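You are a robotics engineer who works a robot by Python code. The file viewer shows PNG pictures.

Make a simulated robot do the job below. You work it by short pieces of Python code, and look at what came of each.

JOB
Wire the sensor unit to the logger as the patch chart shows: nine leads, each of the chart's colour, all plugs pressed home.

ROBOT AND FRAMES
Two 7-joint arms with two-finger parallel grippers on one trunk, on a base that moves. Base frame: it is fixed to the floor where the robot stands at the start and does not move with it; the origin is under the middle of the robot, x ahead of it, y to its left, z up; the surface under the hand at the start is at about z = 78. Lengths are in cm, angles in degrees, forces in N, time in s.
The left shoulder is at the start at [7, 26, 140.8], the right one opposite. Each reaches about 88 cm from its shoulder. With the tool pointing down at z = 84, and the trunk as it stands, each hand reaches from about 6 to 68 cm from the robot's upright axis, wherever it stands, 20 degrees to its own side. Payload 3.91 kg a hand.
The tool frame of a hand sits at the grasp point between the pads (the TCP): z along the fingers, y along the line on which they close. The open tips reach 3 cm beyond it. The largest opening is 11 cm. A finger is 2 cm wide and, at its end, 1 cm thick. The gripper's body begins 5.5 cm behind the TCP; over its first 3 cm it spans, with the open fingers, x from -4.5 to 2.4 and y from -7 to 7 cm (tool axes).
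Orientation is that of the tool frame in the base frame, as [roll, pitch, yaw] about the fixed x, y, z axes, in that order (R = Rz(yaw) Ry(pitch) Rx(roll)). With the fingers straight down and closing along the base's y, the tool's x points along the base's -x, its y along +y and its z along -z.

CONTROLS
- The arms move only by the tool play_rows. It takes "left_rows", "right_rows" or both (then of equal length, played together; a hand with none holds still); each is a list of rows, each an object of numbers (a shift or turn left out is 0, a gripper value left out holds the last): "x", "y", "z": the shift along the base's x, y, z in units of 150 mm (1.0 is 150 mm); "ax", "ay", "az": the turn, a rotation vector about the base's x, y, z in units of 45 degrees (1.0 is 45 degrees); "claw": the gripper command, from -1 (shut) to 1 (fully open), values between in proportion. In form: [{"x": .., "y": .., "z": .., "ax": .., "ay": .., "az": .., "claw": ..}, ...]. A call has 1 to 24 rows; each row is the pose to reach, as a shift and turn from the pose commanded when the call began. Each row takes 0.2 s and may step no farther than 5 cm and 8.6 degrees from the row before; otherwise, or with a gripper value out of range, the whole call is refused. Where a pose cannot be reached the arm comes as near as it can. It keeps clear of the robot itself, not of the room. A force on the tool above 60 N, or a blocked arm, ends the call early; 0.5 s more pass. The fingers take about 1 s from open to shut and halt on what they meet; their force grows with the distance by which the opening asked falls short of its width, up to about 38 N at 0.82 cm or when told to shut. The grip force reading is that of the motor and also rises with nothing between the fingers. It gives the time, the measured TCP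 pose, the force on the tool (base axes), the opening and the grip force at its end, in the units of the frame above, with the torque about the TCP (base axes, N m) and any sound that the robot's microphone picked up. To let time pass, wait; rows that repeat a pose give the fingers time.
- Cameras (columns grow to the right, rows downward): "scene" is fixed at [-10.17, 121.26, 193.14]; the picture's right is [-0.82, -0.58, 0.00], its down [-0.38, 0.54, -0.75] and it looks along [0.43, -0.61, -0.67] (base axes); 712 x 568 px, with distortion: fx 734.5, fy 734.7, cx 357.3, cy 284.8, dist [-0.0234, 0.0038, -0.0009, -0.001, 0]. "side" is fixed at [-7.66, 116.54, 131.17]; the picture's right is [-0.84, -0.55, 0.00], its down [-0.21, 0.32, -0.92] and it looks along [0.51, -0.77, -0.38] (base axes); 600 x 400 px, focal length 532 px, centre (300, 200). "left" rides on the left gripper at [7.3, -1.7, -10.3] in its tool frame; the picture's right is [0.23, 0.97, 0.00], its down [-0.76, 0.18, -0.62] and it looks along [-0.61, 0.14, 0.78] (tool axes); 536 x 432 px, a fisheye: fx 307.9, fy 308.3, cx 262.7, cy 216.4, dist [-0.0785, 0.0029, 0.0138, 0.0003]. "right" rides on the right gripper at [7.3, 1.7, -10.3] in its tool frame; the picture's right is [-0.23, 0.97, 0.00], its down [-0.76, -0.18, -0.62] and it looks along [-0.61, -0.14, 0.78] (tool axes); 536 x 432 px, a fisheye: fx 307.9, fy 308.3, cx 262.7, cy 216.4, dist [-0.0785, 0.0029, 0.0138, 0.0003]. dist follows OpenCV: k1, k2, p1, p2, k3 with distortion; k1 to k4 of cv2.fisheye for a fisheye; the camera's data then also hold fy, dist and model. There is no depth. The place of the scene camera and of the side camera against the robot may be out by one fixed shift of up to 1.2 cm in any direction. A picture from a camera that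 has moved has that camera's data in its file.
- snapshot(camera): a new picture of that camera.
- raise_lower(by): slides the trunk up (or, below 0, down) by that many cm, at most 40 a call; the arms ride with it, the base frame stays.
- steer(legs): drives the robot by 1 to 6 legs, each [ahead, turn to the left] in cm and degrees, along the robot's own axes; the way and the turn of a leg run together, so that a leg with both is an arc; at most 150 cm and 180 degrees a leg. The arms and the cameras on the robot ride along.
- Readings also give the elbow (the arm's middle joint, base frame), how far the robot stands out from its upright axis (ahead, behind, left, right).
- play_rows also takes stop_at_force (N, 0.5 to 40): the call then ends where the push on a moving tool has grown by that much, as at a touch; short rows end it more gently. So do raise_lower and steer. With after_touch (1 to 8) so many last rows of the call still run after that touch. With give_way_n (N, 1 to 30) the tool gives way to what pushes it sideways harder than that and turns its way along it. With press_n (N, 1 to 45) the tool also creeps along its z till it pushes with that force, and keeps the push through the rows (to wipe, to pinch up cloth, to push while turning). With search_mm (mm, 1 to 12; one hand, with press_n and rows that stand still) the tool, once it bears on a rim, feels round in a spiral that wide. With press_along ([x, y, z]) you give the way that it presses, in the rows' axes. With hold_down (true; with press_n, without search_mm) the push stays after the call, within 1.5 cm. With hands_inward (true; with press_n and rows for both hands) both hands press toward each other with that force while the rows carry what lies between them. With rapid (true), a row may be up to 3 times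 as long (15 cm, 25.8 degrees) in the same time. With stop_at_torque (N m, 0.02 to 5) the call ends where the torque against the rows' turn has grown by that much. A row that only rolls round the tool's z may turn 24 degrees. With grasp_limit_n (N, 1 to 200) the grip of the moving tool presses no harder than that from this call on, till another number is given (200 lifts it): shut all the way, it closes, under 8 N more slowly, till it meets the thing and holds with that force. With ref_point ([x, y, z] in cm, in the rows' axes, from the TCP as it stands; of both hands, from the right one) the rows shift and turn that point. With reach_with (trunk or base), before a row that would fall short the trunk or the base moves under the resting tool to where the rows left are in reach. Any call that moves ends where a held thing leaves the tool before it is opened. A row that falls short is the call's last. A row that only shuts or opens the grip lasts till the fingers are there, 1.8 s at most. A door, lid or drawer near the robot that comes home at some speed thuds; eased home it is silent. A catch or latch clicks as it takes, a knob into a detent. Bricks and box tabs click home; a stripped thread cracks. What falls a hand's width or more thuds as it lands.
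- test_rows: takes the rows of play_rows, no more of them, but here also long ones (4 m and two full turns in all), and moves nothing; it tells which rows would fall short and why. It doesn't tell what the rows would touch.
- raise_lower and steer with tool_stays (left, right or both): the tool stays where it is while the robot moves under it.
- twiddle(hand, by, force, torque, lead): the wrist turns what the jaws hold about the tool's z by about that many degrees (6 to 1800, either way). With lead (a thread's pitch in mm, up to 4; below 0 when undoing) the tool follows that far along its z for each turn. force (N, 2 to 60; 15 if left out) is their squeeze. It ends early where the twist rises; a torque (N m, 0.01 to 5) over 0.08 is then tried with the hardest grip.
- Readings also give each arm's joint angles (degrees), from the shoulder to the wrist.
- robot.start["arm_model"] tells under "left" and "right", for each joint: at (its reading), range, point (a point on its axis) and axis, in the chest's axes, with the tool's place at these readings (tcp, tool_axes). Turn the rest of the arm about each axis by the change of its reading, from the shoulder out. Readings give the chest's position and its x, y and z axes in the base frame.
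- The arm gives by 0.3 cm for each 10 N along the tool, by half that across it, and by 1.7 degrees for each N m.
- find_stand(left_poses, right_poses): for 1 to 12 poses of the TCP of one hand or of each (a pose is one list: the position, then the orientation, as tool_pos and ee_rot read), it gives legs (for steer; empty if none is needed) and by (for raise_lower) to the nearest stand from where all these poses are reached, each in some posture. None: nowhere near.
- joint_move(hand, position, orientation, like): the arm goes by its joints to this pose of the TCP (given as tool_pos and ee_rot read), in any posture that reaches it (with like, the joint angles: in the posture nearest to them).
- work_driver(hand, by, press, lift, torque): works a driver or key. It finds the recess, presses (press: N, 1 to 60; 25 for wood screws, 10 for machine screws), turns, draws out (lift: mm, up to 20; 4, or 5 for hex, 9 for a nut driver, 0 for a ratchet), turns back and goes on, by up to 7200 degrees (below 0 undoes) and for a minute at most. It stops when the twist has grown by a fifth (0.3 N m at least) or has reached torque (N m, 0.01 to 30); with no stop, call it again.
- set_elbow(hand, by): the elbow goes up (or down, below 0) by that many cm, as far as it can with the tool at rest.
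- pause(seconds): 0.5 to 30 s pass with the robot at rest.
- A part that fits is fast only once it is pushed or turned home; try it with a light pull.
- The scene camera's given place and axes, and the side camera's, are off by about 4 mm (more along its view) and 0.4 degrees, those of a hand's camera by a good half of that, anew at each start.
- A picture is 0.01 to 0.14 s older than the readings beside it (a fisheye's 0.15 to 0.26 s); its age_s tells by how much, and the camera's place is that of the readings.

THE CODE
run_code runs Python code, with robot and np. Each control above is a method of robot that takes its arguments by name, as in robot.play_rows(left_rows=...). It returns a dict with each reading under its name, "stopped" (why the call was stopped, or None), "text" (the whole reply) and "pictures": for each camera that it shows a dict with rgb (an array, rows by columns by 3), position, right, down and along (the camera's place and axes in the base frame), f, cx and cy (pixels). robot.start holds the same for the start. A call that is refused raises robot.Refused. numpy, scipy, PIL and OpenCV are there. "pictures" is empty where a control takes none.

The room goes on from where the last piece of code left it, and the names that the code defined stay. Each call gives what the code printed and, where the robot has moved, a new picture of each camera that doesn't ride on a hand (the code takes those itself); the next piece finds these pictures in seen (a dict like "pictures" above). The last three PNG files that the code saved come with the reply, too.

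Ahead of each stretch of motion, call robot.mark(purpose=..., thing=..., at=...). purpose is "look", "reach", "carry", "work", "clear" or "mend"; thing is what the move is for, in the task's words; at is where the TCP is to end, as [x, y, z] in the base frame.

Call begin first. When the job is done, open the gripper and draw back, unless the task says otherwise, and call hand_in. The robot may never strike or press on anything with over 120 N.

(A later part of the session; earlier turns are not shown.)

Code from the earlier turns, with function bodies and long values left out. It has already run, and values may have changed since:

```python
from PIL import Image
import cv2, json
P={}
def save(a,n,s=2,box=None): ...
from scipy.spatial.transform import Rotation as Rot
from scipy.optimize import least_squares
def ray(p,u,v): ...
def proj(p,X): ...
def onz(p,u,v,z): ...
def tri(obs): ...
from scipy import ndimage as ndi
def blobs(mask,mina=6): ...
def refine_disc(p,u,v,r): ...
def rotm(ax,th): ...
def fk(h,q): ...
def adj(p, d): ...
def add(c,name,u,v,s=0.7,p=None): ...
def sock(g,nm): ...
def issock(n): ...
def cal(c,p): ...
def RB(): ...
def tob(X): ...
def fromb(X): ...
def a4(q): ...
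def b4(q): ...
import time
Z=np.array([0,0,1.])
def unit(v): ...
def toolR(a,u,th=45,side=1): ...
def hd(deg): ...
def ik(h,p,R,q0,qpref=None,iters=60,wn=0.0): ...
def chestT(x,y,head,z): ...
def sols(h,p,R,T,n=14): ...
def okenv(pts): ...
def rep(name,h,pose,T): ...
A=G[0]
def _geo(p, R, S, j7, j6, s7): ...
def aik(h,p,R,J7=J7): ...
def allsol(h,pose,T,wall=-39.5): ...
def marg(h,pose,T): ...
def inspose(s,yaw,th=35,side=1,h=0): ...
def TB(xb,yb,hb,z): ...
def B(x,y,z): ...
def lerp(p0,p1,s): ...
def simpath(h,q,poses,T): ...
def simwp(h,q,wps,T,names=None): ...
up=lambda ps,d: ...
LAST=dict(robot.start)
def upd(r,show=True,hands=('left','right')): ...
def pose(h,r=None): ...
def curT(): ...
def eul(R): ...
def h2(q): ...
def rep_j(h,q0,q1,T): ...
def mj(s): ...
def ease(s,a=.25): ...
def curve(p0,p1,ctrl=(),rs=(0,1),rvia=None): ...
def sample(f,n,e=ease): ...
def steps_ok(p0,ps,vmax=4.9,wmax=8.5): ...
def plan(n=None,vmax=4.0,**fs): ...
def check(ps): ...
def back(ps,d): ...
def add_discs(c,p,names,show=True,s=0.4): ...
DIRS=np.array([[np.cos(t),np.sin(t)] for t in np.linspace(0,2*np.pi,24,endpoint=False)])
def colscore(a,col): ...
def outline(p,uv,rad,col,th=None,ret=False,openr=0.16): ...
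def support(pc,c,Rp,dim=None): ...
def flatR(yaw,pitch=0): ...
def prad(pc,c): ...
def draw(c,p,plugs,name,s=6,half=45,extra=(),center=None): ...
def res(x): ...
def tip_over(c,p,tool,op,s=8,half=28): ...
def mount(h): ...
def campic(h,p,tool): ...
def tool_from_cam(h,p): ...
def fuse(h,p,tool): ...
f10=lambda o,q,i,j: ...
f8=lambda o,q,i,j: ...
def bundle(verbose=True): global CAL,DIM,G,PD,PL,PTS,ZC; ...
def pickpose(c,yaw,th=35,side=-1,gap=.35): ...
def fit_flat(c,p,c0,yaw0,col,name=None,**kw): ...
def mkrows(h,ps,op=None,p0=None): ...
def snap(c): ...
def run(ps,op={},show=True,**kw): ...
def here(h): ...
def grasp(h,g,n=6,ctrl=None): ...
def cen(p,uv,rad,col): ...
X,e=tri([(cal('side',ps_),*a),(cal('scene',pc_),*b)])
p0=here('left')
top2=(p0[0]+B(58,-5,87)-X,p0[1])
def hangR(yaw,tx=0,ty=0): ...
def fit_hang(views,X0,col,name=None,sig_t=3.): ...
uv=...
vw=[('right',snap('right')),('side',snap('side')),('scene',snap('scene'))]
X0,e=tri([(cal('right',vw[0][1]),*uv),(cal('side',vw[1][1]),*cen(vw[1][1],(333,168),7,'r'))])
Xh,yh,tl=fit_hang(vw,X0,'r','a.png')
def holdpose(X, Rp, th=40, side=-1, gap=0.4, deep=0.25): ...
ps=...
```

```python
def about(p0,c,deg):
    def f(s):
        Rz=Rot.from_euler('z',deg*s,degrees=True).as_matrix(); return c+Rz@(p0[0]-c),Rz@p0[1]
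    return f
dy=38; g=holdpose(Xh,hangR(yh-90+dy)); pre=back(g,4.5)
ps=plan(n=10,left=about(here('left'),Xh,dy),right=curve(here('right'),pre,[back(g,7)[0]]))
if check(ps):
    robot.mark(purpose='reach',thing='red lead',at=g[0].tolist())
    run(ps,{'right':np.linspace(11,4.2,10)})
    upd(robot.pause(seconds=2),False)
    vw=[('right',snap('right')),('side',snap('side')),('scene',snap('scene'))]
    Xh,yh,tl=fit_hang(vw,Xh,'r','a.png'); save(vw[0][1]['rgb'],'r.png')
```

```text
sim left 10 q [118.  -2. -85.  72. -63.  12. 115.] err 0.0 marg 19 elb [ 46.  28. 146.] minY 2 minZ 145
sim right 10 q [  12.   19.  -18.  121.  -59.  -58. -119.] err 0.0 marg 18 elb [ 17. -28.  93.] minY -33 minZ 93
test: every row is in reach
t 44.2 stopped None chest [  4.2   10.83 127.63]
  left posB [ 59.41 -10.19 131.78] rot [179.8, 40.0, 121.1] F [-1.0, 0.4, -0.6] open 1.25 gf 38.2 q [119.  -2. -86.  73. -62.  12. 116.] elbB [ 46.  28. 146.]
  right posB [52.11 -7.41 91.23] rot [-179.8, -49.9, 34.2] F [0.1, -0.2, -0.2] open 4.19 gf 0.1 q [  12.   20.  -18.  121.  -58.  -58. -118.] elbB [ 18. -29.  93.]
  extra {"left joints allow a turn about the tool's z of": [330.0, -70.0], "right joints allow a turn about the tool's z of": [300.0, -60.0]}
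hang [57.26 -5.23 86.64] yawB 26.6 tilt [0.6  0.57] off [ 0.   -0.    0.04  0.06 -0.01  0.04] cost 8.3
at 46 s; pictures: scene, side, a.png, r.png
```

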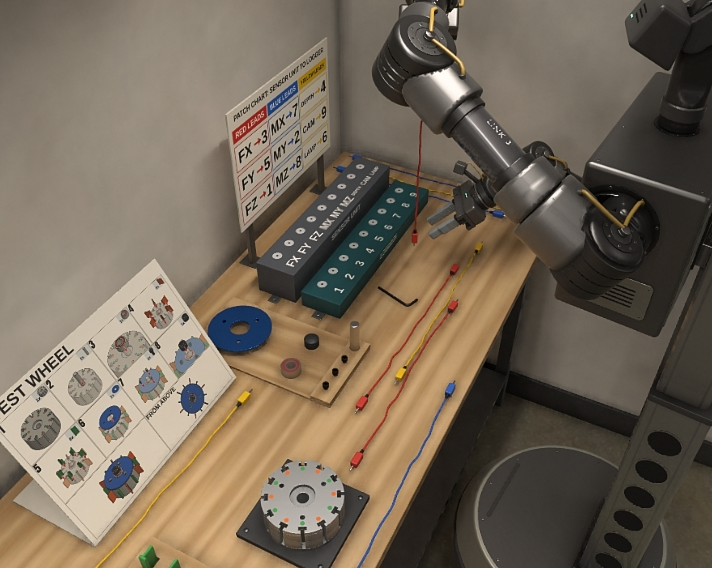

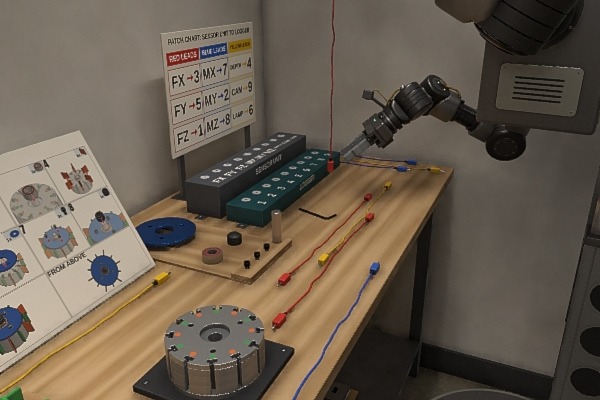

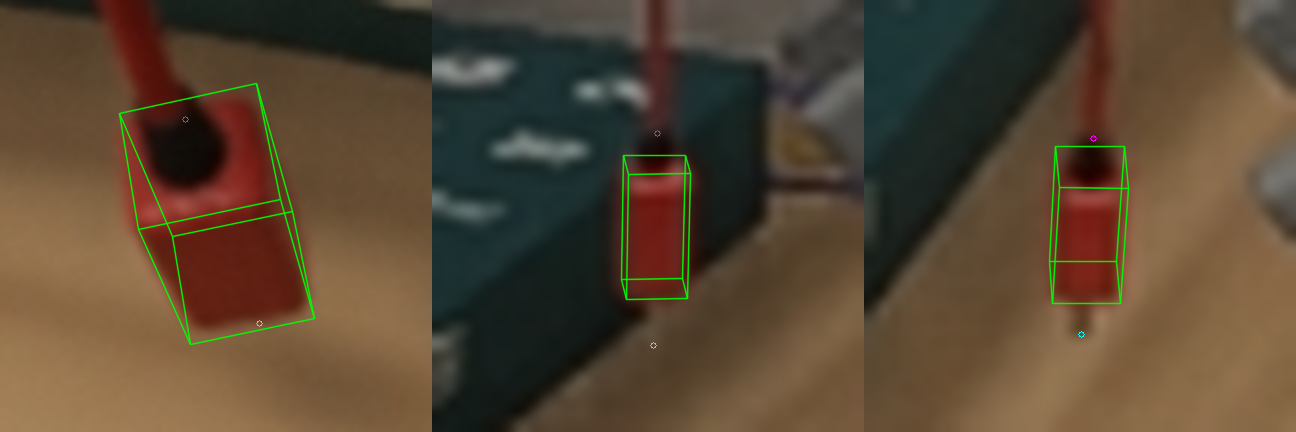

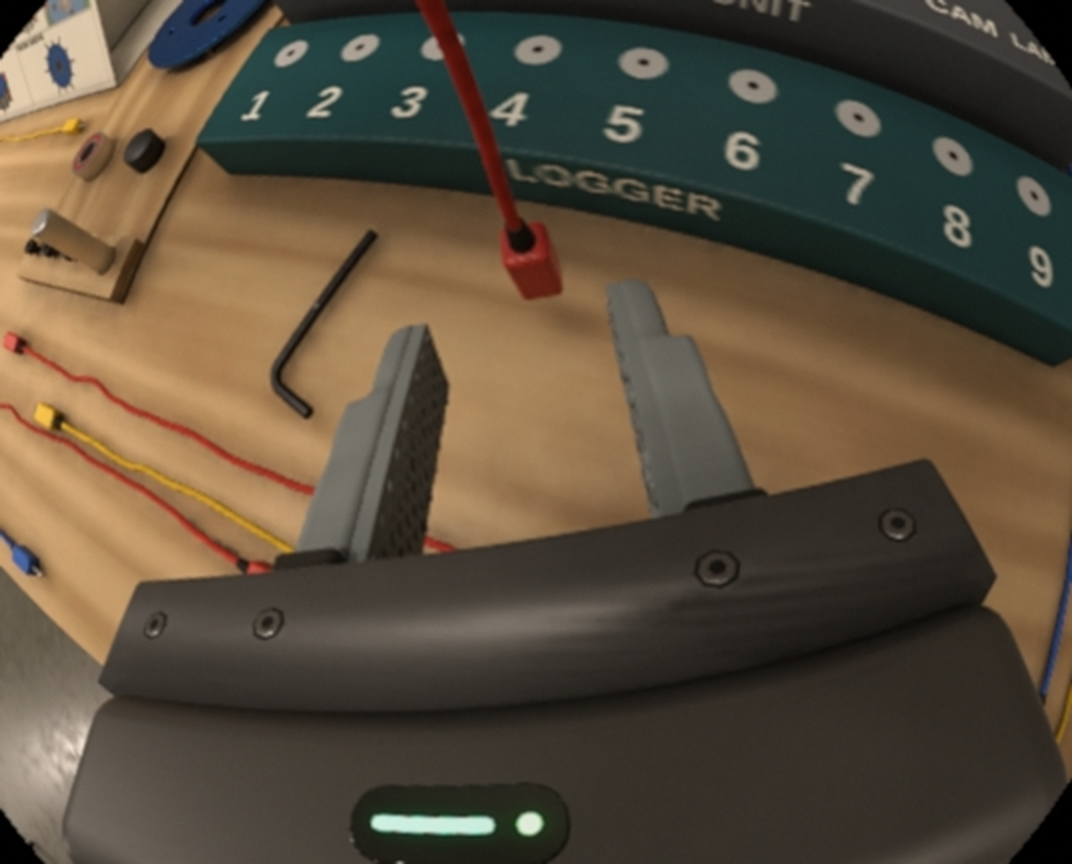

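```python
add_discs('right',vw[0][1],['L1','L2','L4','L5','L6','L7','L8','L9'])
g=holdpose(Xh,hangR(yh,*(tl*.5)))
grasp('right',g,5,ctrl=[])
time.sleep(.4)
def nominal_in_hand(th,side=-1,gap=.4,deep=.25):
    t=holdpose(np.zeros(3),hangR(0),th,side,gap,deep); return t[1].T@(-t[0]),t[1].T@hangR(0)
def fit_inhand(h,p,nom,col,others=(),name=None,sa=.15,su=.3,sp=3.):
    own=p['own']; pc=cal(h,p); c0,R0=nom
    def mk(x):
        c=c0+R0@x[:3]; R=R0@Rot.from_rotvec(np.radians([0,x[3],0])).as_matrix(); return c,R
    def wd(x): c,R=mk(x); return own[0]+own[1]@c,own[1]@R
    X,Rw=wd(np.zeros(4)); o=outline(p,proj(pc,X),prad(pc,X),col)
    lat=proj(pc,X+Rw[:,1]*.3)-proj(pc,X); lat/=np.linalg.norm(lat); w=np.where(np.abs(DIRS@lat)<.55,1,.15)
    dat=[(cal(c,q),outline(q,proj(cal(c,q),X),prad(q,X),col)) for c,q in others]
    def res(x):
        r=[(support(pc,*wd(x))-o)*w,x[:4]/[sa,.03,su,sp]]
        return np.concatenate(r)
    s=least_squares(res,np.zeros(4),loss='soft_l1',f_scale=1); x=s.x
    print('inhand',h,'da,dy,du,pitch',x,'res',(s.fun[:24][w==1]).round(1))
    if name: Image.fromarray(np.hstack([draw(h,p,[wd(x)],None,6,36)]+[draw(c,q,[wd(x)],None,12,18) for c,q in others])).save(name)
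    return mk(x)
HOLD={}
pr=snap('right'); HOLD['right']=fit_inhand('right',pr,nominal_in_hand(40),'r',[('side',snap('side')),('scene',snap('scene'))],'a.png')
pl_=snap('left'); HOLD['left']=fit_inhand('left',pl_,nominal_in_hand(35,gap=.35,deep=-.15),'r',[],'b.png',sp=1)
```

```text
[('L1', [-1.0, -0.8], 1.19), ('L2', [-1.1, -0.9], 1.18), ('L4', [-1.1, -1.2], 1.17), ('L5', [-1.1, -1.2], 1.17), ('L6', [-1.1, -1.4], 1.16), ('L7', [-0.9, -1.5], 1.17), ('L8', [-0.8, -1.5], 1.17), ('L9', [-0.7, -1.5], 1.17)]
t 48.5 stopped None chest [  4.2   10.84 127.67]
  right posB [55.61 -6.06 88.19] rot [-179.5, -49.9, 34.7] F [0.5, -0.4, 0.3] open 1.28 gf 38.5 q [  12.   16.  -20.  111.  -45.  -55. -135.] elbB [ 18. -27.  93.]
  extra {'left_mean force': [0.19, -0.09, -0.09], 'right_mean force': [-0.01, 0.0, 0.22], "right joints allow a turn about the tool's z of": [100.0, -60.0]}
inhand right da,dy,du,pitch [ 0.03  0.01 -0.07 -0.14] res [ 0.9 -0.2 -0.4 -0.2  4.3  0.2 -0.6 -1.2]
inhand left da,dy,du,pitch [ 0.23 -0.   -0.19  6.4 ] res [-0.2  0.3  0.3  1.   1.6 -0.8 -0.2  1.3  2.7  2. ]
at 49 s; pictures: scene, side, a.png, b.png
```

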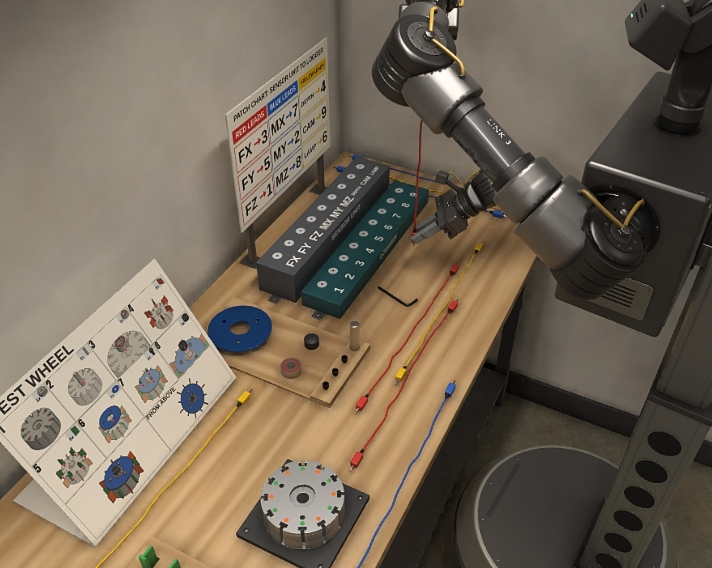

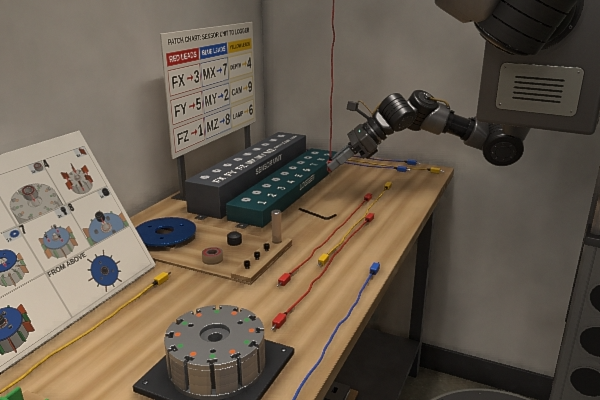

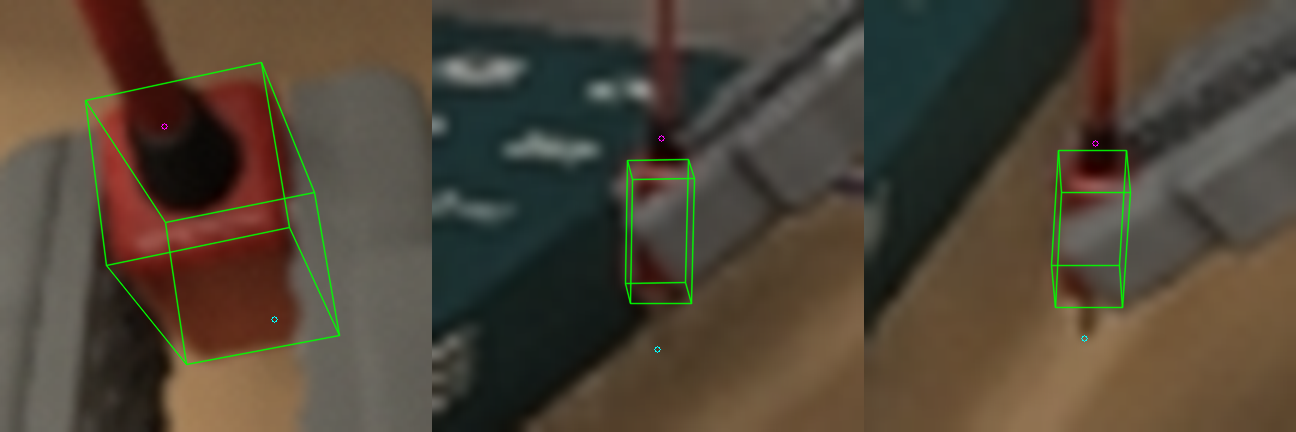

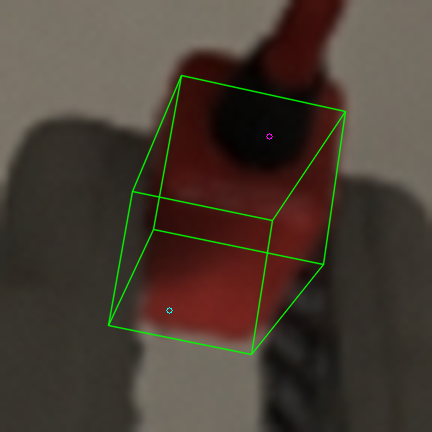

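```python
def colscore(a,col):
    a=a.astype(float); r,g,b=a[...,0],a[...,1],a[...,2]; s=r+g+b+10
    if col=='r': return (r-g*1.25)/s
    if col=='b': return (b-r)/s
    if col=='y': return (np.minimum(r*.85,g)-b*1.6)/s
def edge_off(p,pc,c,R,sa,su,ys,col,rng_=6,dim=(2.8,1.4,.2)):
    # silhouette edge of the rounded box at (sa*L/2, su*W/2); returns measured picture points, outward normal
    L,W,r=dim; out=[]; img=cv2.GaussianBlur(p['rgb'].astype(np.float32),(0,0),.6)
    for y in ys:
        E=c+R@np.array([sa*(L/2-r),y,su*(W/2-r)]); v=unit(E-pc['position']); n=unit(np.cross(R[:,1],v)); n*=np.sign(n@(E-c-R[:,1]*y))
        u0=proj(pc,E+n*r); d=proj(pc,E+n*r+R[:,1]*.05)-u0; d=unit(d); nn=np.array([-d[1],d[0]]); nn*=np.sign(nn@(proj(pc,E+n*(r+.1))-u0))
        t=np.arange(-rng_,rng_+.01,.2); xy=u0+t[:,None]*nn
        prof=np.stack([ndi.map_coordinates(img[...,k],[xy[:,1],xy[:,0]],order=3) for k in range(3)],1)
        s=colscore(prof,col); th=(s[:8].mean()+s[-8:].mean())/2
        if s[:8].mean()-s[-8:].mean()<.06: continue
        k=np.nonzero(s>th)[0].max(); gr=np.linalg.norm(np.gradient(prof,axis=0),axis=1); lo,hi=max(0,k-9),min(len(t),k+10)
        w=np.maximum(gr[lo:hi]-.5*gr[lo:hi].max(),0); out.append((y,u0+nn*(w@t[lo:hi]/w.sum()),nn))
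    return out
def edge_pred(pc,c,R,sa,su,y,dim=(2.8,1.4,.2)):
    L,W,r=dim; E=c+R@np.array([sa*(L/2-r),y,su*(W/2-r)]); v=unit(E-pc['position']); n=unit(np.cross(R[:,1],v)); n*=np.sign(n@(E-c-R[:,1]*y)); return proj(pc,E+n*r)
EB={'left':0.,'right':0.}
def fit_inhand(h,p,nom,col,name=None,sa=.12,su=.3,sp=4.,others=()):
    own=p['own']; pc=cal(h,p); c0,R0=nom
    def mk(x): return c0+R0@np.array([x[0],0,x[1]]),R0@Rot.from_rotvec(np.radians([0,x[2],0])).as_matrix()
    def wd(x): c,R=mk(x); return own[0]+own[1]@c,own[1]@R
    x=np.zeros(3)
    for it in range(2):
        E=[(-1,-1,e) for e in edge_off(p,pc,*wd(x),-1,-1,(-.5,-.43,.43,.5),col,7-2*it)]+[(1,1,e) for e in edge_off(p,pc,*wd(x),1,1,(-.3,-.15,0,.15,.3),col,7-2*it)]
        def res(x): return np.r_[[((edge_pred(pc,*wd(x),a_,u_,e[0])-e[1])@e[2]+EB[h])/.5 for a_,u_,e in E],x/[sa,su,sp]]
        s=least_squares(res,x,loss='soft_l1'); x=s.x
    print('inhand',h,'da,du,pitch',x,'res px',(s.fun[:-3]*.5).round(1),[e[0] for e in E])
    if name:
        im=draw(h,p,[wd(x)],None,6,36); u,v=proj(pc,wd(x)[0])
        for _,_,e in E: cv2.circle(im,tuple(((e[1]-[int(u)-36,int(v)-36]+.5)*6).astype(int).tolist()),2,(255,255,255),-1)
        im=np.hstack([im]+[draw(c,q,[wd(x)],None,12,18) for c,q in others])
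        if name is True: return mk(x),im
        Image.fromarray(im).save(name)
    return mk(x)
DIM=np.array([2.8,1.4,1.4,.3])
nl=nominal_in_hand(35,gap=.35,deep=-.15)
a,i1=fit_inhand('left',P['left3'],nl,'r',True); b,i2=fit_inhand('left',pl_,nl,'r',True); c,i3=fit_inhand('right',pr,nominal_in_hand(40),'r',True)
Image.fromarray(np.hstack([i1,i2,i3])).save('a.png')
```

```text
inhand left da,du,pitch [-0.02 -0.27 -0.49] res px [ 0.1  0.1 -0.3 -0.2 -0.3  0.   0.4  0.1] [-1, -1, -1, 1, 1, 1, 1, 1]
inhand left da,du,pitch [-0.02 -0.26  0.01] res px [ 0.1  0.  -0.9  0.3 -0.1 -0.2 -0.   0.3  0.1] [-1, -1, -1, -1, 1, 1, 1, 1, 1]
inhand right da,du,pitch [ 0.01 -0.03  1.92] res px [ 0.3  0.1 -0.3 -0.1 -0.  -0.1 -0.1 -0.1  0.9] [-1, -1, -1, -1, 1, 1, 1, 1, 1]
at 49 s; pictures: a.png
```

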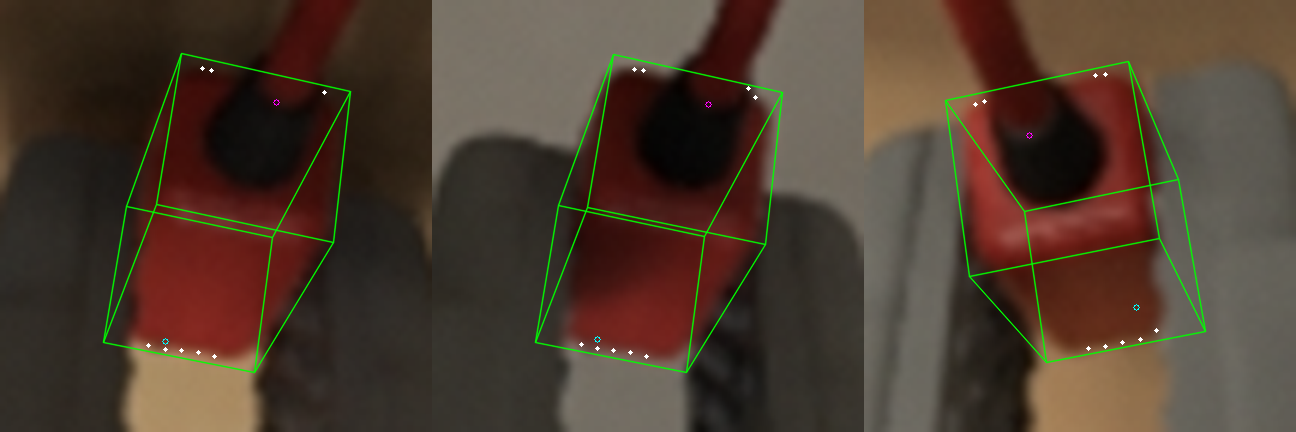

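```python
HOLD['left']=b; HOLD['right']=c
def at_socket(h,s,yaw,hgt):
    # tool pose that puts the held plug upright with its face hgt above point s
    c0,R0=HOLD[h]; Rw=hangR(A+yaw); R=Rw@R0.T
    return s+Z*(1.4+hgt)-R@c0,R
def plugw(h,t=None):
    t=t or here(h); return t[0]+t[1]@HOLD[h][0],t[1]@HOLD[h][1]
hov=at_socket('left',sock(G,'S1'),-3,3.6)
print(np.degrees(Rot.from_matrix(hov[1]@here('left')[1].T).magnitude()))
pr0=here('right'); wr=at_socket('right',B(60,-4,87),20,0)
ps={'left':sample(curve(here('left'),hov,[B(72,8,126),B(80,16,110)],rs=(0,.92)),24),'right':sample(curve(pr0,wr),24)}
print(steps_ok(here('left'),ps['left']))
check(ps)
for a_,b_ in list(zip(ps['left'],ps['right']))[::3]:
    pa,pb=plugw('left',a_),plugw('right',b_); print(tob(pa[0]).round(0),tob(pa[1][:,0]),round(np.linalg.norm(pa[0]-pb[0]),1))
```

```text
137.89865814297016
False
sim left 24 q [  94.   -1. -147.   71.  -28.  -35.   -8.] err 0.0 marg 0 elb [ 51.  30. 128.] minY 1 minZ 128
sim right 24 q [  16.   11.  -22.  109.  -41.  -65. -135.] err 0.0 marg 33 elb [ 21. -23.  93.] minY -26 minZ 92
test: every row is in reach
[ 60. -12. 129.] [ 0.39 -0.92  0.09] 43.1
[ 62.  -8. 128.] [ 0.33 -0.94  0.04] 41.6
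[ 68.  -0. 124.] [ 0.12 -0.98 -0.15] 38.3
[ 73.   6. 118.] [-0.11 -0.88 -0.46] 35.9
[ 77.  11. 112.] [-0.2  -0.61 -0.77] 34.2
[ 81.  14. 105.] [-0.15 -0.28 -0.95] 32.7
[82. 15. 97.] [-0.02 -0.03 -1.  ] 30.9
[83. 15. 92.] [ 0.  0. -1.] 29.8
at 49 s; pictures: scene, side
```

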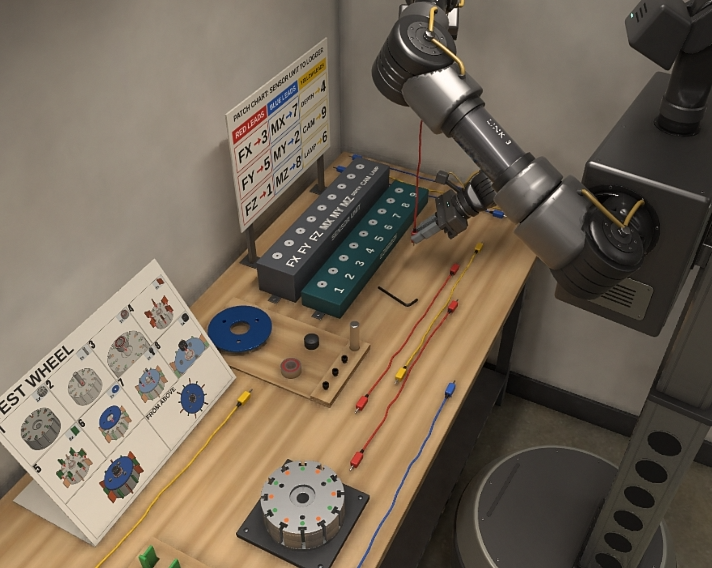

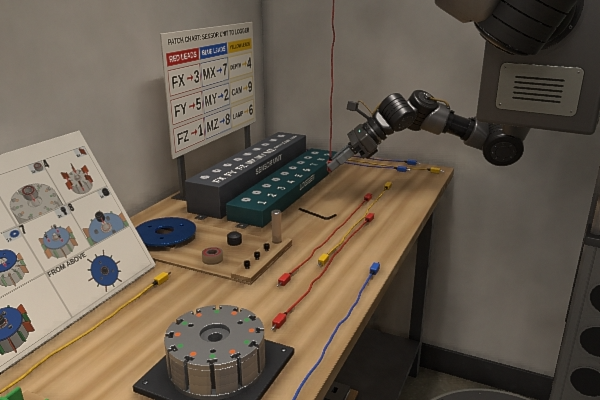

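```python
wr=at_socket('right',B(64,-5,87),15,0)
ps={'left':sample(curve(here('left'),hov,[B(68,4,122),B(79,15,106)]),24,lambda s:ease(s,.22)),'right':sample(curve(pr0,wr),24)}
print(steps_ok(here('left'),ps['left']))
print([round(np.linalg.norm(plugw('left',a_)[0]-plugw('right',b_)[0]),1) for a_,b_ in list(zip(ps['left'],ps['right']))[::3]])
def look(cs=('left','right'),wait=.5):
    time.sleep(wait); out={c:snap(c) for c in cs}
    for c in cs:
        if c in('left','right'): save(out[c]['rgb'],c[0]+'.png')
    return out
if check(ps):
    robot.mark(purpose='carry',thing='red lead to FX',at=at_socket('left',sock(G,'S1'),-3,0)[0].tolist())
    run(ps); V=look(('left','right','side','scene'))
    save(V['side']['rgb'],'a.png',5,(170,70,420,240))
```

```text
True
[np.float64(43.1), np.float64(40.4), np.float64(35.3), np.float64(31.4), np.float64(29.3), np.float64(28.4), np.float64(28.1), np.float64(27.6)]
sim left 24 q [  94.   -1. -147.   71.  -28.  -35.   -8.] err 0.0 marg 0 elb [ 51.  30. 128.] minY 1 minZ 128
sim right 24 q [  20.   11.  -25.  103.  -29.  -65. -140.] err 0.0 marg 32 elb [ 23. -23.  94.] minY -26 minZ 92
test: every row is in reach
t 53.8 stopped None chest [  4.21  10.83 127.59]
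  left posB [79.9  15.44 92.8 ] rot [-179.5, -55.2, 5.3] F [-0.3, 0.4, -0.5] open 1.25 gf 38.0 q [  87.    9. -126.   71.  -31.  -43.  -29.] elbB [ 52.  35. 124.]
  right posB [62.04 -5.46 90.17] rot [179.9, -48.2, 23.4] F [0.5, 0.6, -0.9] open 1.28 gf 38.1 q [  20.   11.  -26.  103.  -28.  -65. -140.] elbB [ 23. -23.  93.]
  extra {"left joints allow a turn about the tool's z of": [160.0, -310.0], "right joints allow a turn about the tool's z of": [60.0, -130.0]}
at 54 s; pictures: scene, side, l.png, r.png, a.png
```

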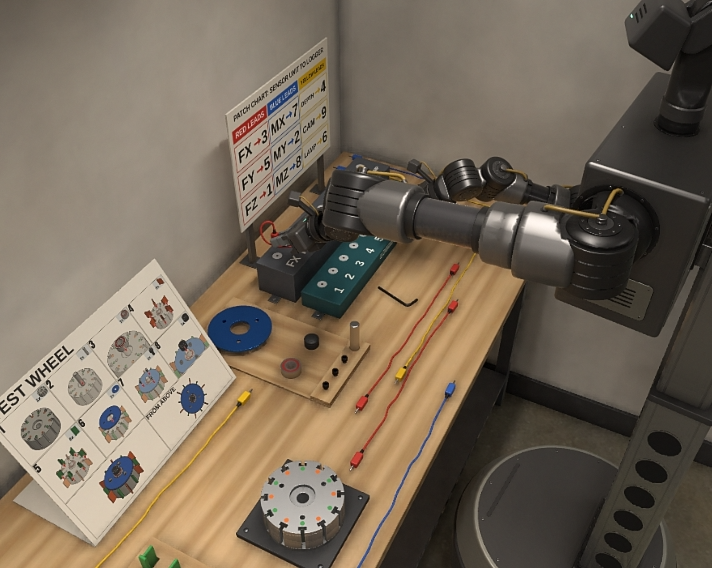

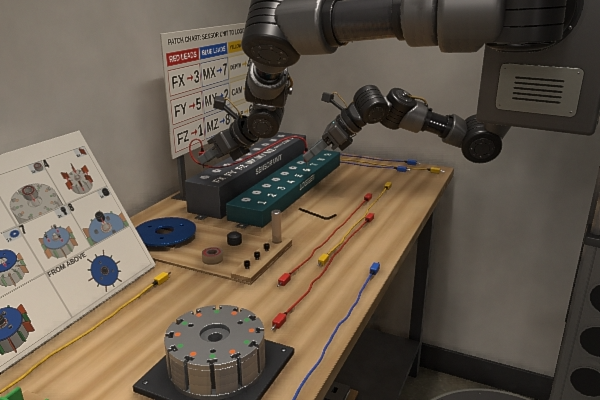

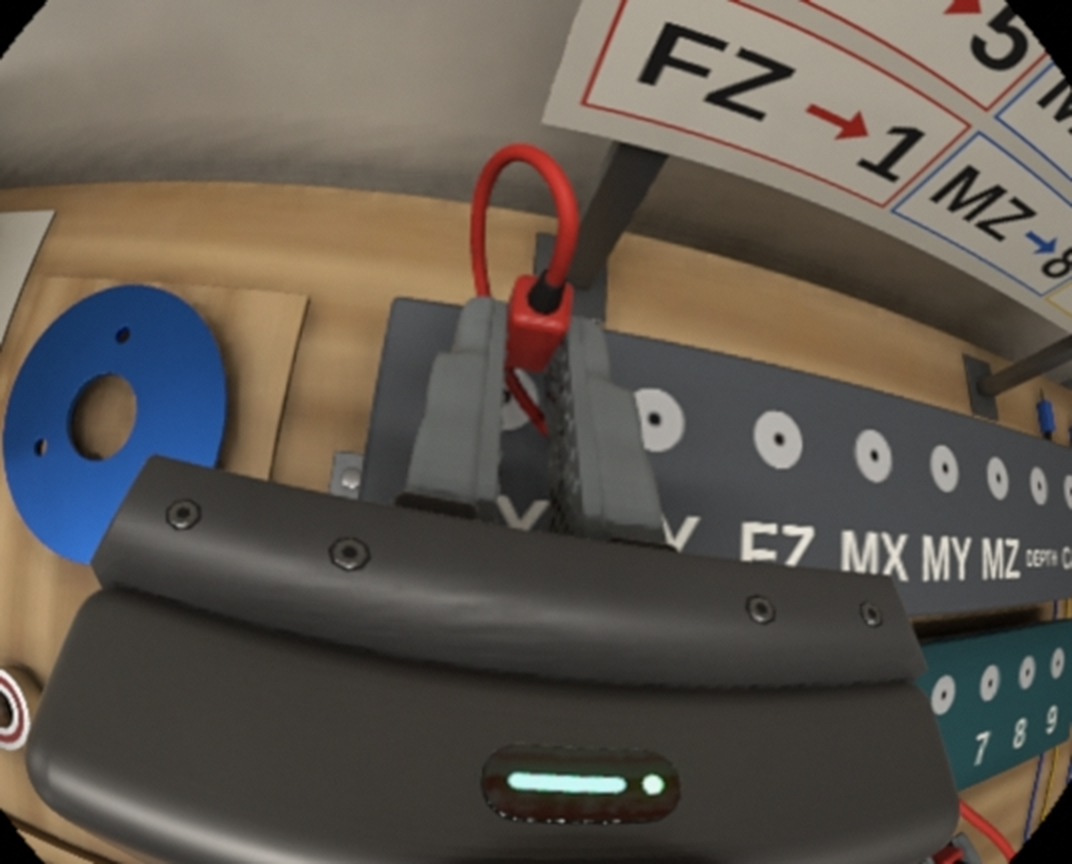

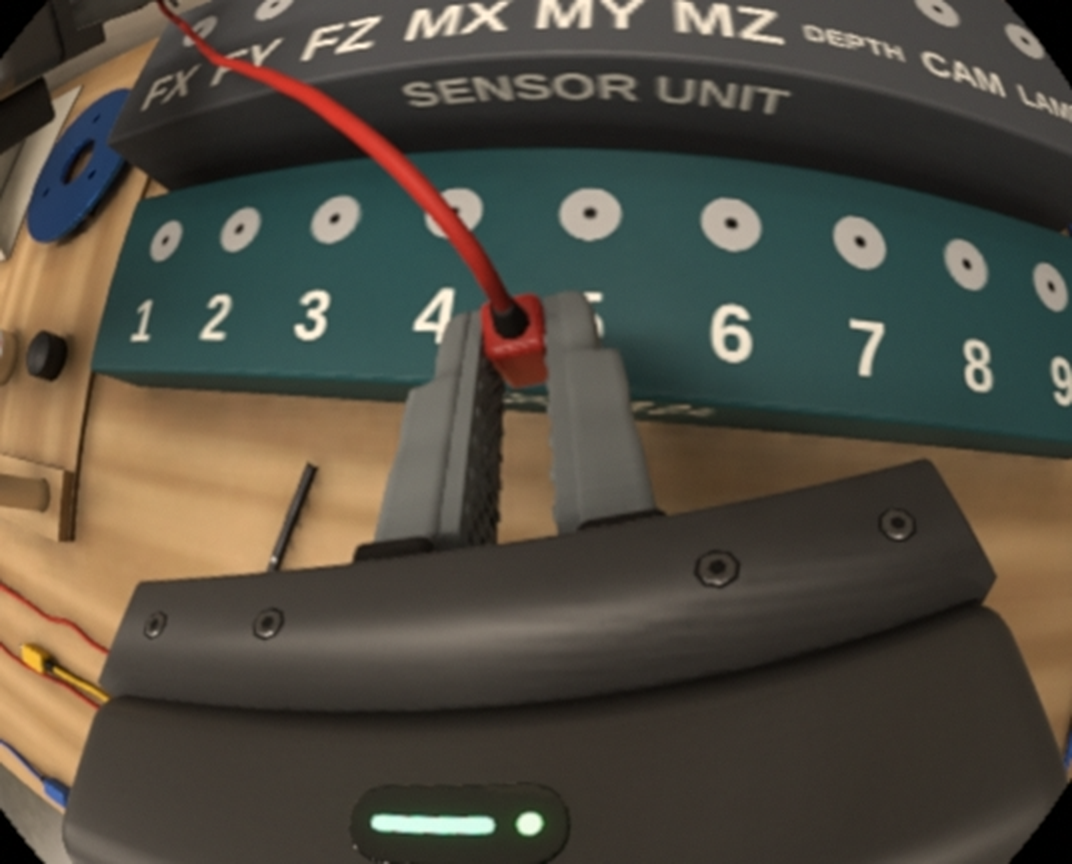

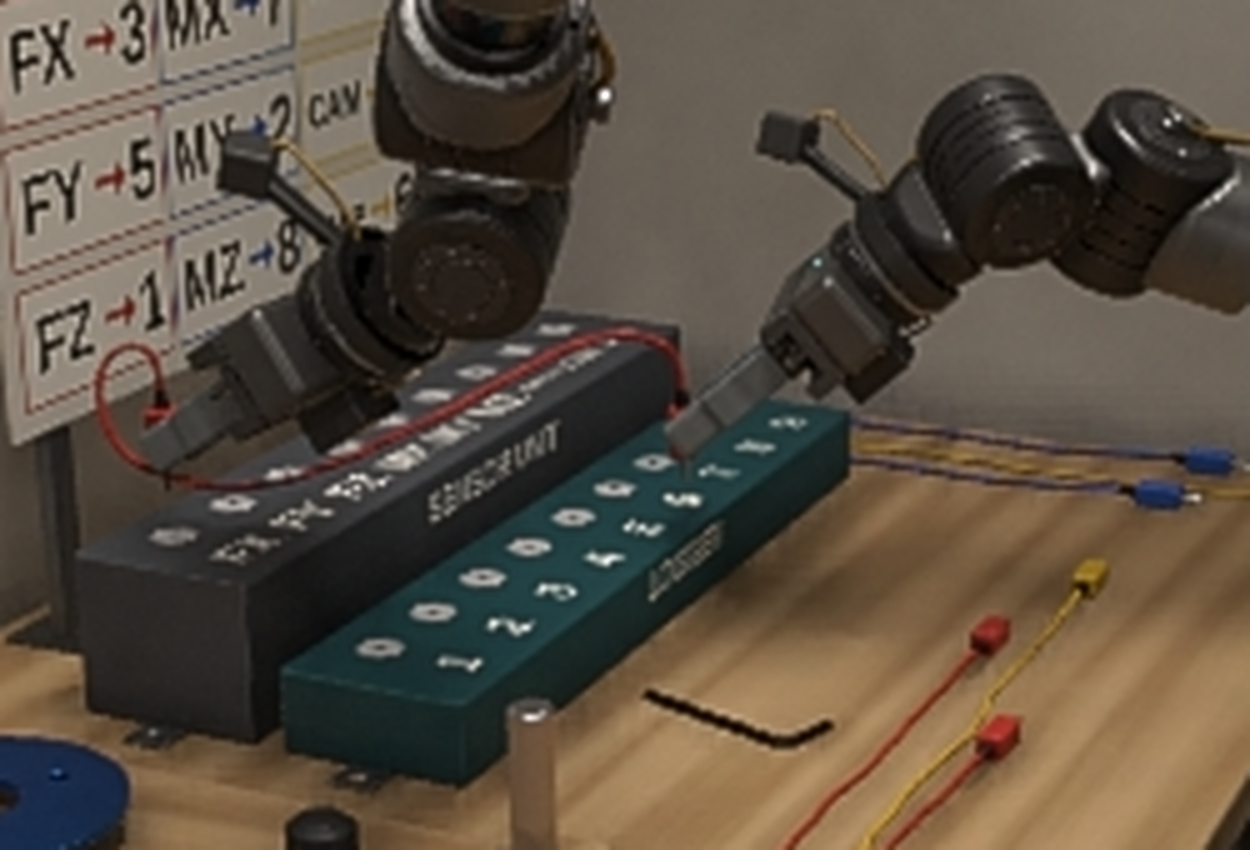

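```python
upd(robot.pause(seconds=1.5),False)
V=look(('left','right','side','scene'),0)
add_discs('left',V['left'],['S3','S4','S5','S6','S7','L6','L7','L8']); add_discs('right',V['right'],['L1','L2','L3','L5','L6','L7','L8'])
pw=plugw('left'); s1=sock(G,'S1')
Image.fromarray(np.hstack([draw('left',V['left'],[pw],None,5,60,[s1]),draw('side',V['side'],[pw],None,10,30,[s1]),draw('scene',V['scene'],[pw],None,10,30,[s1])])).save('a.png')
save(V['right']['rgb'],'b.png',6,(20,0,170,90))
```

```text
[('S3', [0.0, 2.2], 1.15), ('S4', [0.7, 2.1], 1.16), ('S5', [1.0, 2.0], 1.16), ('S6', [1.2, 1.9], 1.16), ('S7', [1.3, 1.8], 1.16), ('L6', [0.2, 2.2], 1.16), ('L7', [0.4, 2.1], 1.17), ('L8', [0.6, 1.9], 1.18)]
[('L1', [-1.7, 0.4], 1.17), ('L2', [-1.7, 0.4], 1.17), ('L3', [-1.9, 0.4], 1.16), ('L5', [-1.7, 0.1], 1.16), ('L6', [-1.5, -0.1], 1.16), ('L7', [-1.2, -0.2], 1.16), ('L8', [-1.0, -0.2], 1.17)]
at 55 s; pictures: scene, side, r.png, a.png, b.png
```

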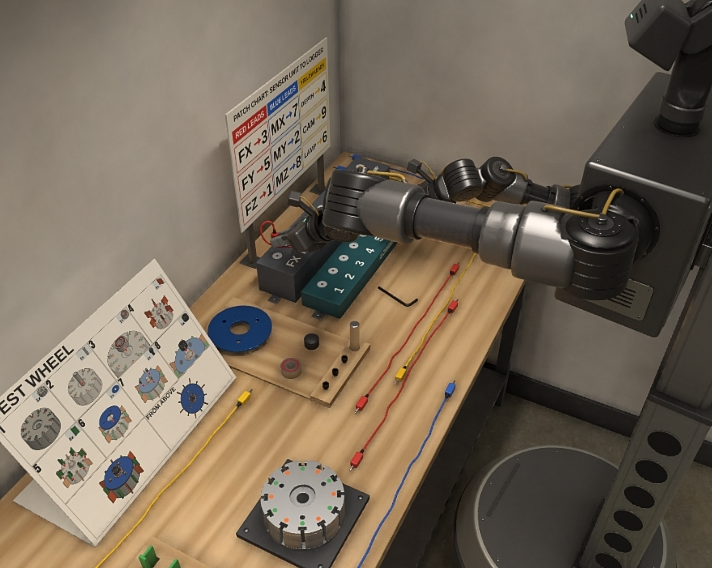

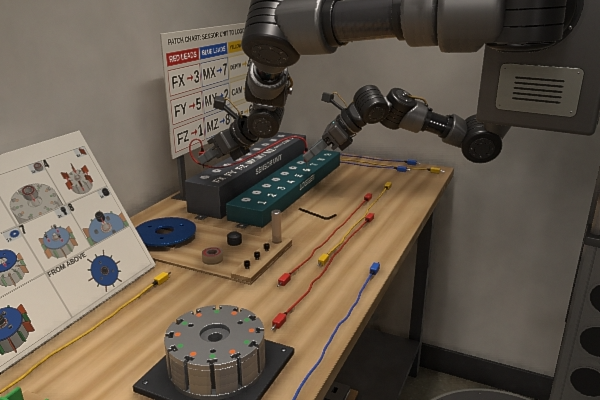

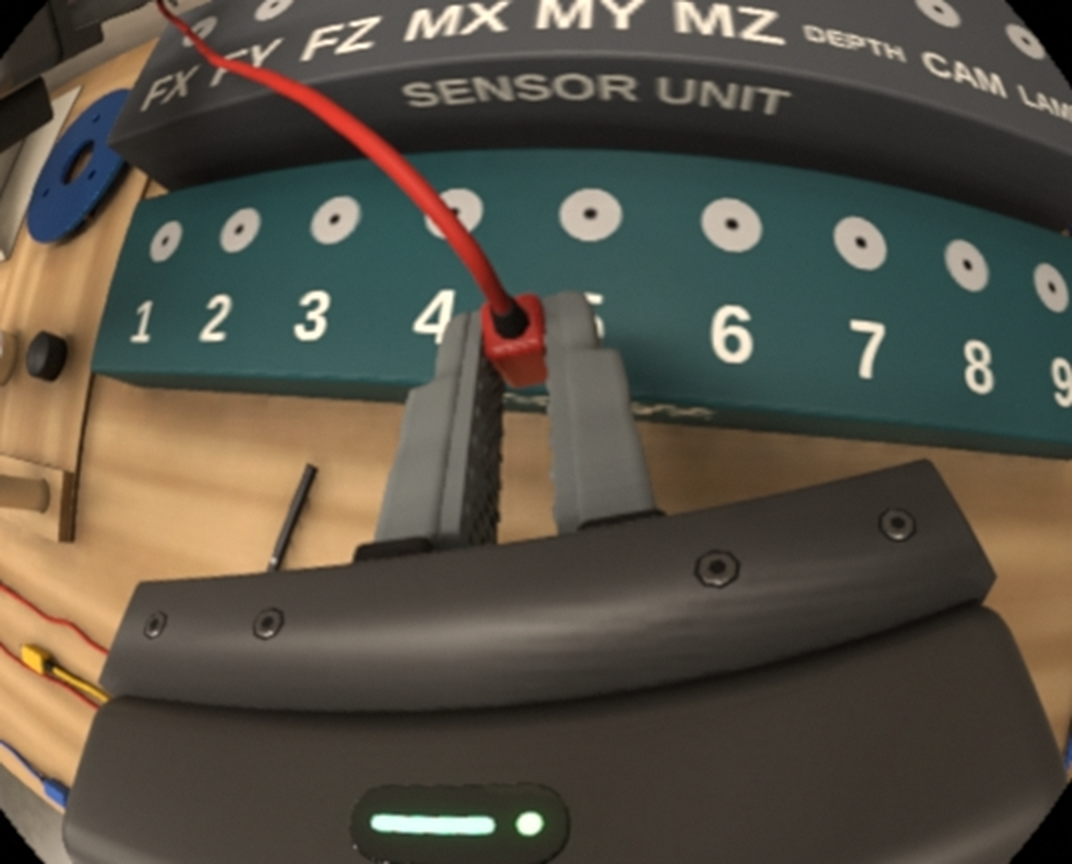

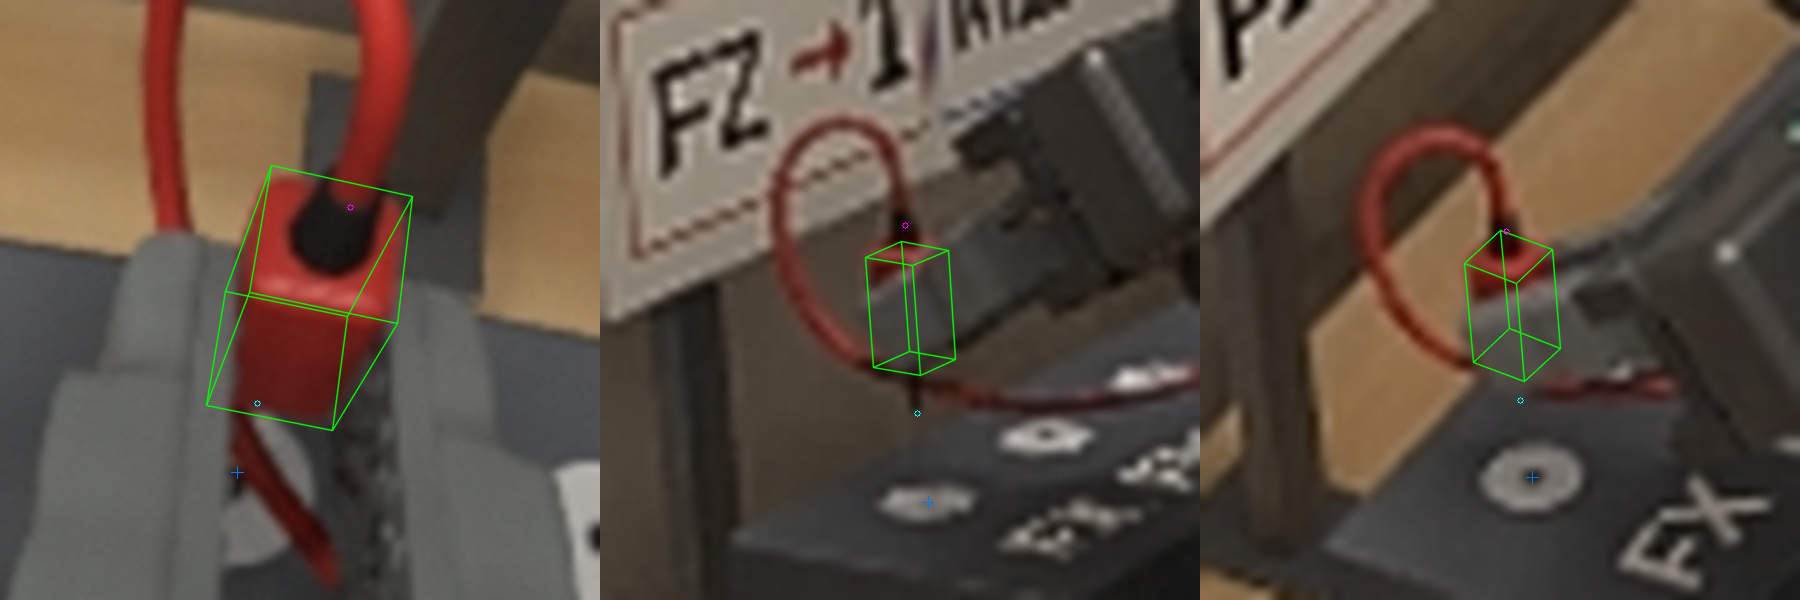

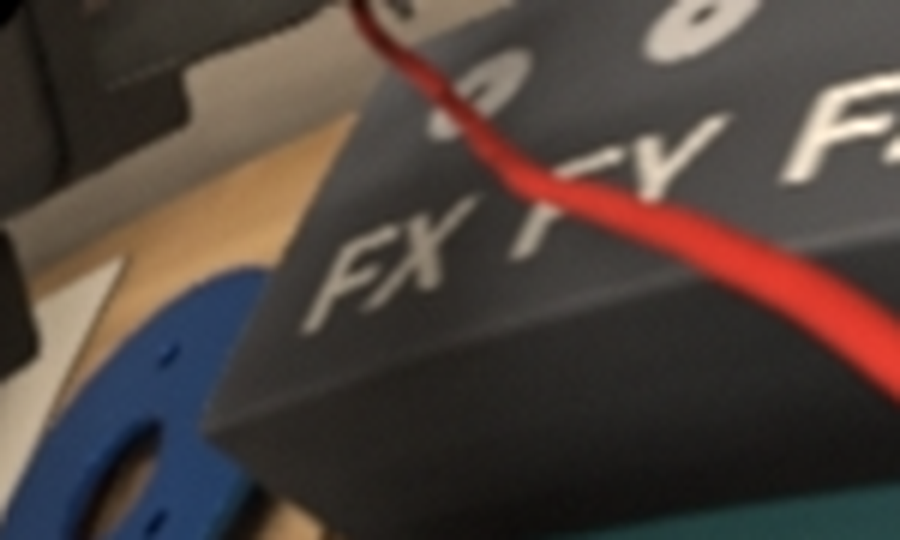

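```python
def from_plug(h,X,Rp):
    R=Rp@HOLD[h][1].T; return X-R@HOLD[h][0],R
def tiltR(az,t): return Rot.from_rotvec(np.cross(Z,hd(A+az))*np.radians(t)).as_matrix()
def arclen(f,k=400,wr=.45):
    ss=np.linspace(0,1,k); q=[f(s) for s in ss]
    d=np.r_[0,np.cumsum([np.hypot(np.linalg.norm(a[0]-b[0]),wr*np.degrees(Rot.from_matrix(a[1]@b[1].T).magnitude()))+1e-9 for a,b in zip(q[:-1],q[1:])])]
    return lambda s:f(np.interp(s*d[-1],d,ss))
def bez(cp,s):
    q=[np.array(c,float) for c in cp]
    while len(q)>1: q=[a*(1-s)+b*s for a,b in zip(q[:-1],q[1:])]
    return q[0]
X0,R0=plugw('left')
def swing(s):
    tv=bez([(0,0),(85,25),(45,-100),(0,0)],s); t=np.hypot(*tv); az=np.degrees(np.arctan2(tv[1],tv[0]))
    X=X0+fromb(bez([(0,0,0),(-7,-3,18),(-3,-1,16),(0,0,0)],s))
    return from_plug('left',X,tiltR(az,t)@R0)
ps={'left':sample(arclen(swing),24,lambda s:ease(s,.12))}
print(steps_ok(here('left'),ps['left'])); check(ps)
rc=here('right')[0]+here('right')[1]@np.array([7.3,1.7,-10.3])
for t in ps['left'][::3]:
    X,Rp=plugw('left',t); w=t[0]-19*t[1][:,2]; print(tob(X).round(0),tob(-Rp[:,0]),'wrist',tob(w).round(0),round(np.linalg.norm(w-rc)),'cam',tob(t[0]+t[1]@np.array([7.3,-1.7,-10.3])).round(0))
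t0=time.time(); bundle(); print(time.time()-t0)
```

```text
True
sim left 24 q [  89.    7. -131.   71.  -31.  -41.  -24.] err 14.0 marg 0 elb [ 52.  34. 125.] minY 2 minZ 124
test: every row is in reach
[83. 15. 91.] [0.01 0.   1.  ] wrist [ 64.  16. 104.] 25 cam [ 76.  17. 105.]
[81. 15. 95.] [0.28 0.05 0.96] wrist [ 67.  16. 112.] 27 cam [ 78.  18. 110.]
[80. 14. 99.] [0.58 0.01 0.82] wrist [ 72.  15. 120.] 31 cam [ 82.  16. 114.]
[ 79.  14. 103.] [ 0.74 -0.21  0.63] wrist [ 76.  10. 125.] 33 cam [ 84.  12. 117.]
[ 79.  14. 104.] [ 0.65 -0.52  0.55] wrist [ 74.   4. 123.] 28 cam [ 83.   7. 116.]
[81. 15. 99.] [ 0.4  -0.57  0.71] wrist [ 69.   6. 116.] 22 cam [ 80.   8. 113.]
[82. 15. 95.] [ 0.2  -0.37  0.91] wrist [ 66.  11. 111.] 21 cam [ 78.  12. 110.]
[82. 15. 92.] [ 0.03 -0.07  1.  ] wrist [ 64.  15. 105.] 24 cam [ 76.  16. 106.]
[('left', 'scr', [-0.4, 0.3, 0.3, -0.0, -0.1, -0.2, -0.4, -0.2]), ('right', 'scr', [-0.1, -0.6, -0.2, 0.1, 0.1, -0.0, -0.0, 0.3]), ('left', 'fin', [0.9, -1.0]), ('left', 'fin', [-0.7, -0.1]), ('left', 'fin', [-0.5, 0.1]), ('left', 'fin', [-0.3, 0.4]), ('right', 'fin', [0.2, -0.5]), ('right', 'fin', [1.1, 0.4])]
{'scene': array([ 0.02,  0.09,  0.06, -0.07,  0.04, -0.05]), 'side': array([-0.04, -0.04, -0.25, -0.02,  0.15,  0.04]), 'left': array([ 0.01,  0.02, -0.6 , -0.03,  0.  , -0.36]), 'right': array([ 0.06,  0.01,  0.09, -0.01, -0.17,  0.11]), 'shift': array([-0.21,  0.58, -0.08])}
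G [ 8.32  5.22 70.84  4.6  82.56 82.27  6.26 86.55] dim [2.82 1.34 1.32 0.3 ] zc 78.8956512361189 scr [ 2.4  -6.63  4.58  2.52] fin [1.01 0.11 2.85]
pic [[ 0.03 -0.01 -0.02  0.02  0.02  0.  ]
 [-0.02 -0.01  0.01  0.02 -0.04  0.  ]
 [-0.01  0.03 -0.01 -0.02 -0.02 -0.03]
 [-0.01 -0.02  0.01  0.02 -0.02 -0.01]
 [-0.09 -0.02  0.02  0.   -0.06 -0.1 ]
 [ 0.02  0.06  0.01 -0.05  0.01  0.02]
 [ 0.03 -0.02  0.01  0.02  0.   -0.02]
 [ 0.07  0.01 -0.   -0.01  0.05  0.02]
 [ 0.07  0.04 -0.05 -0.04  0.06  0.02]]
13.219979286193848
at 55 s; pictures: scene, side
```

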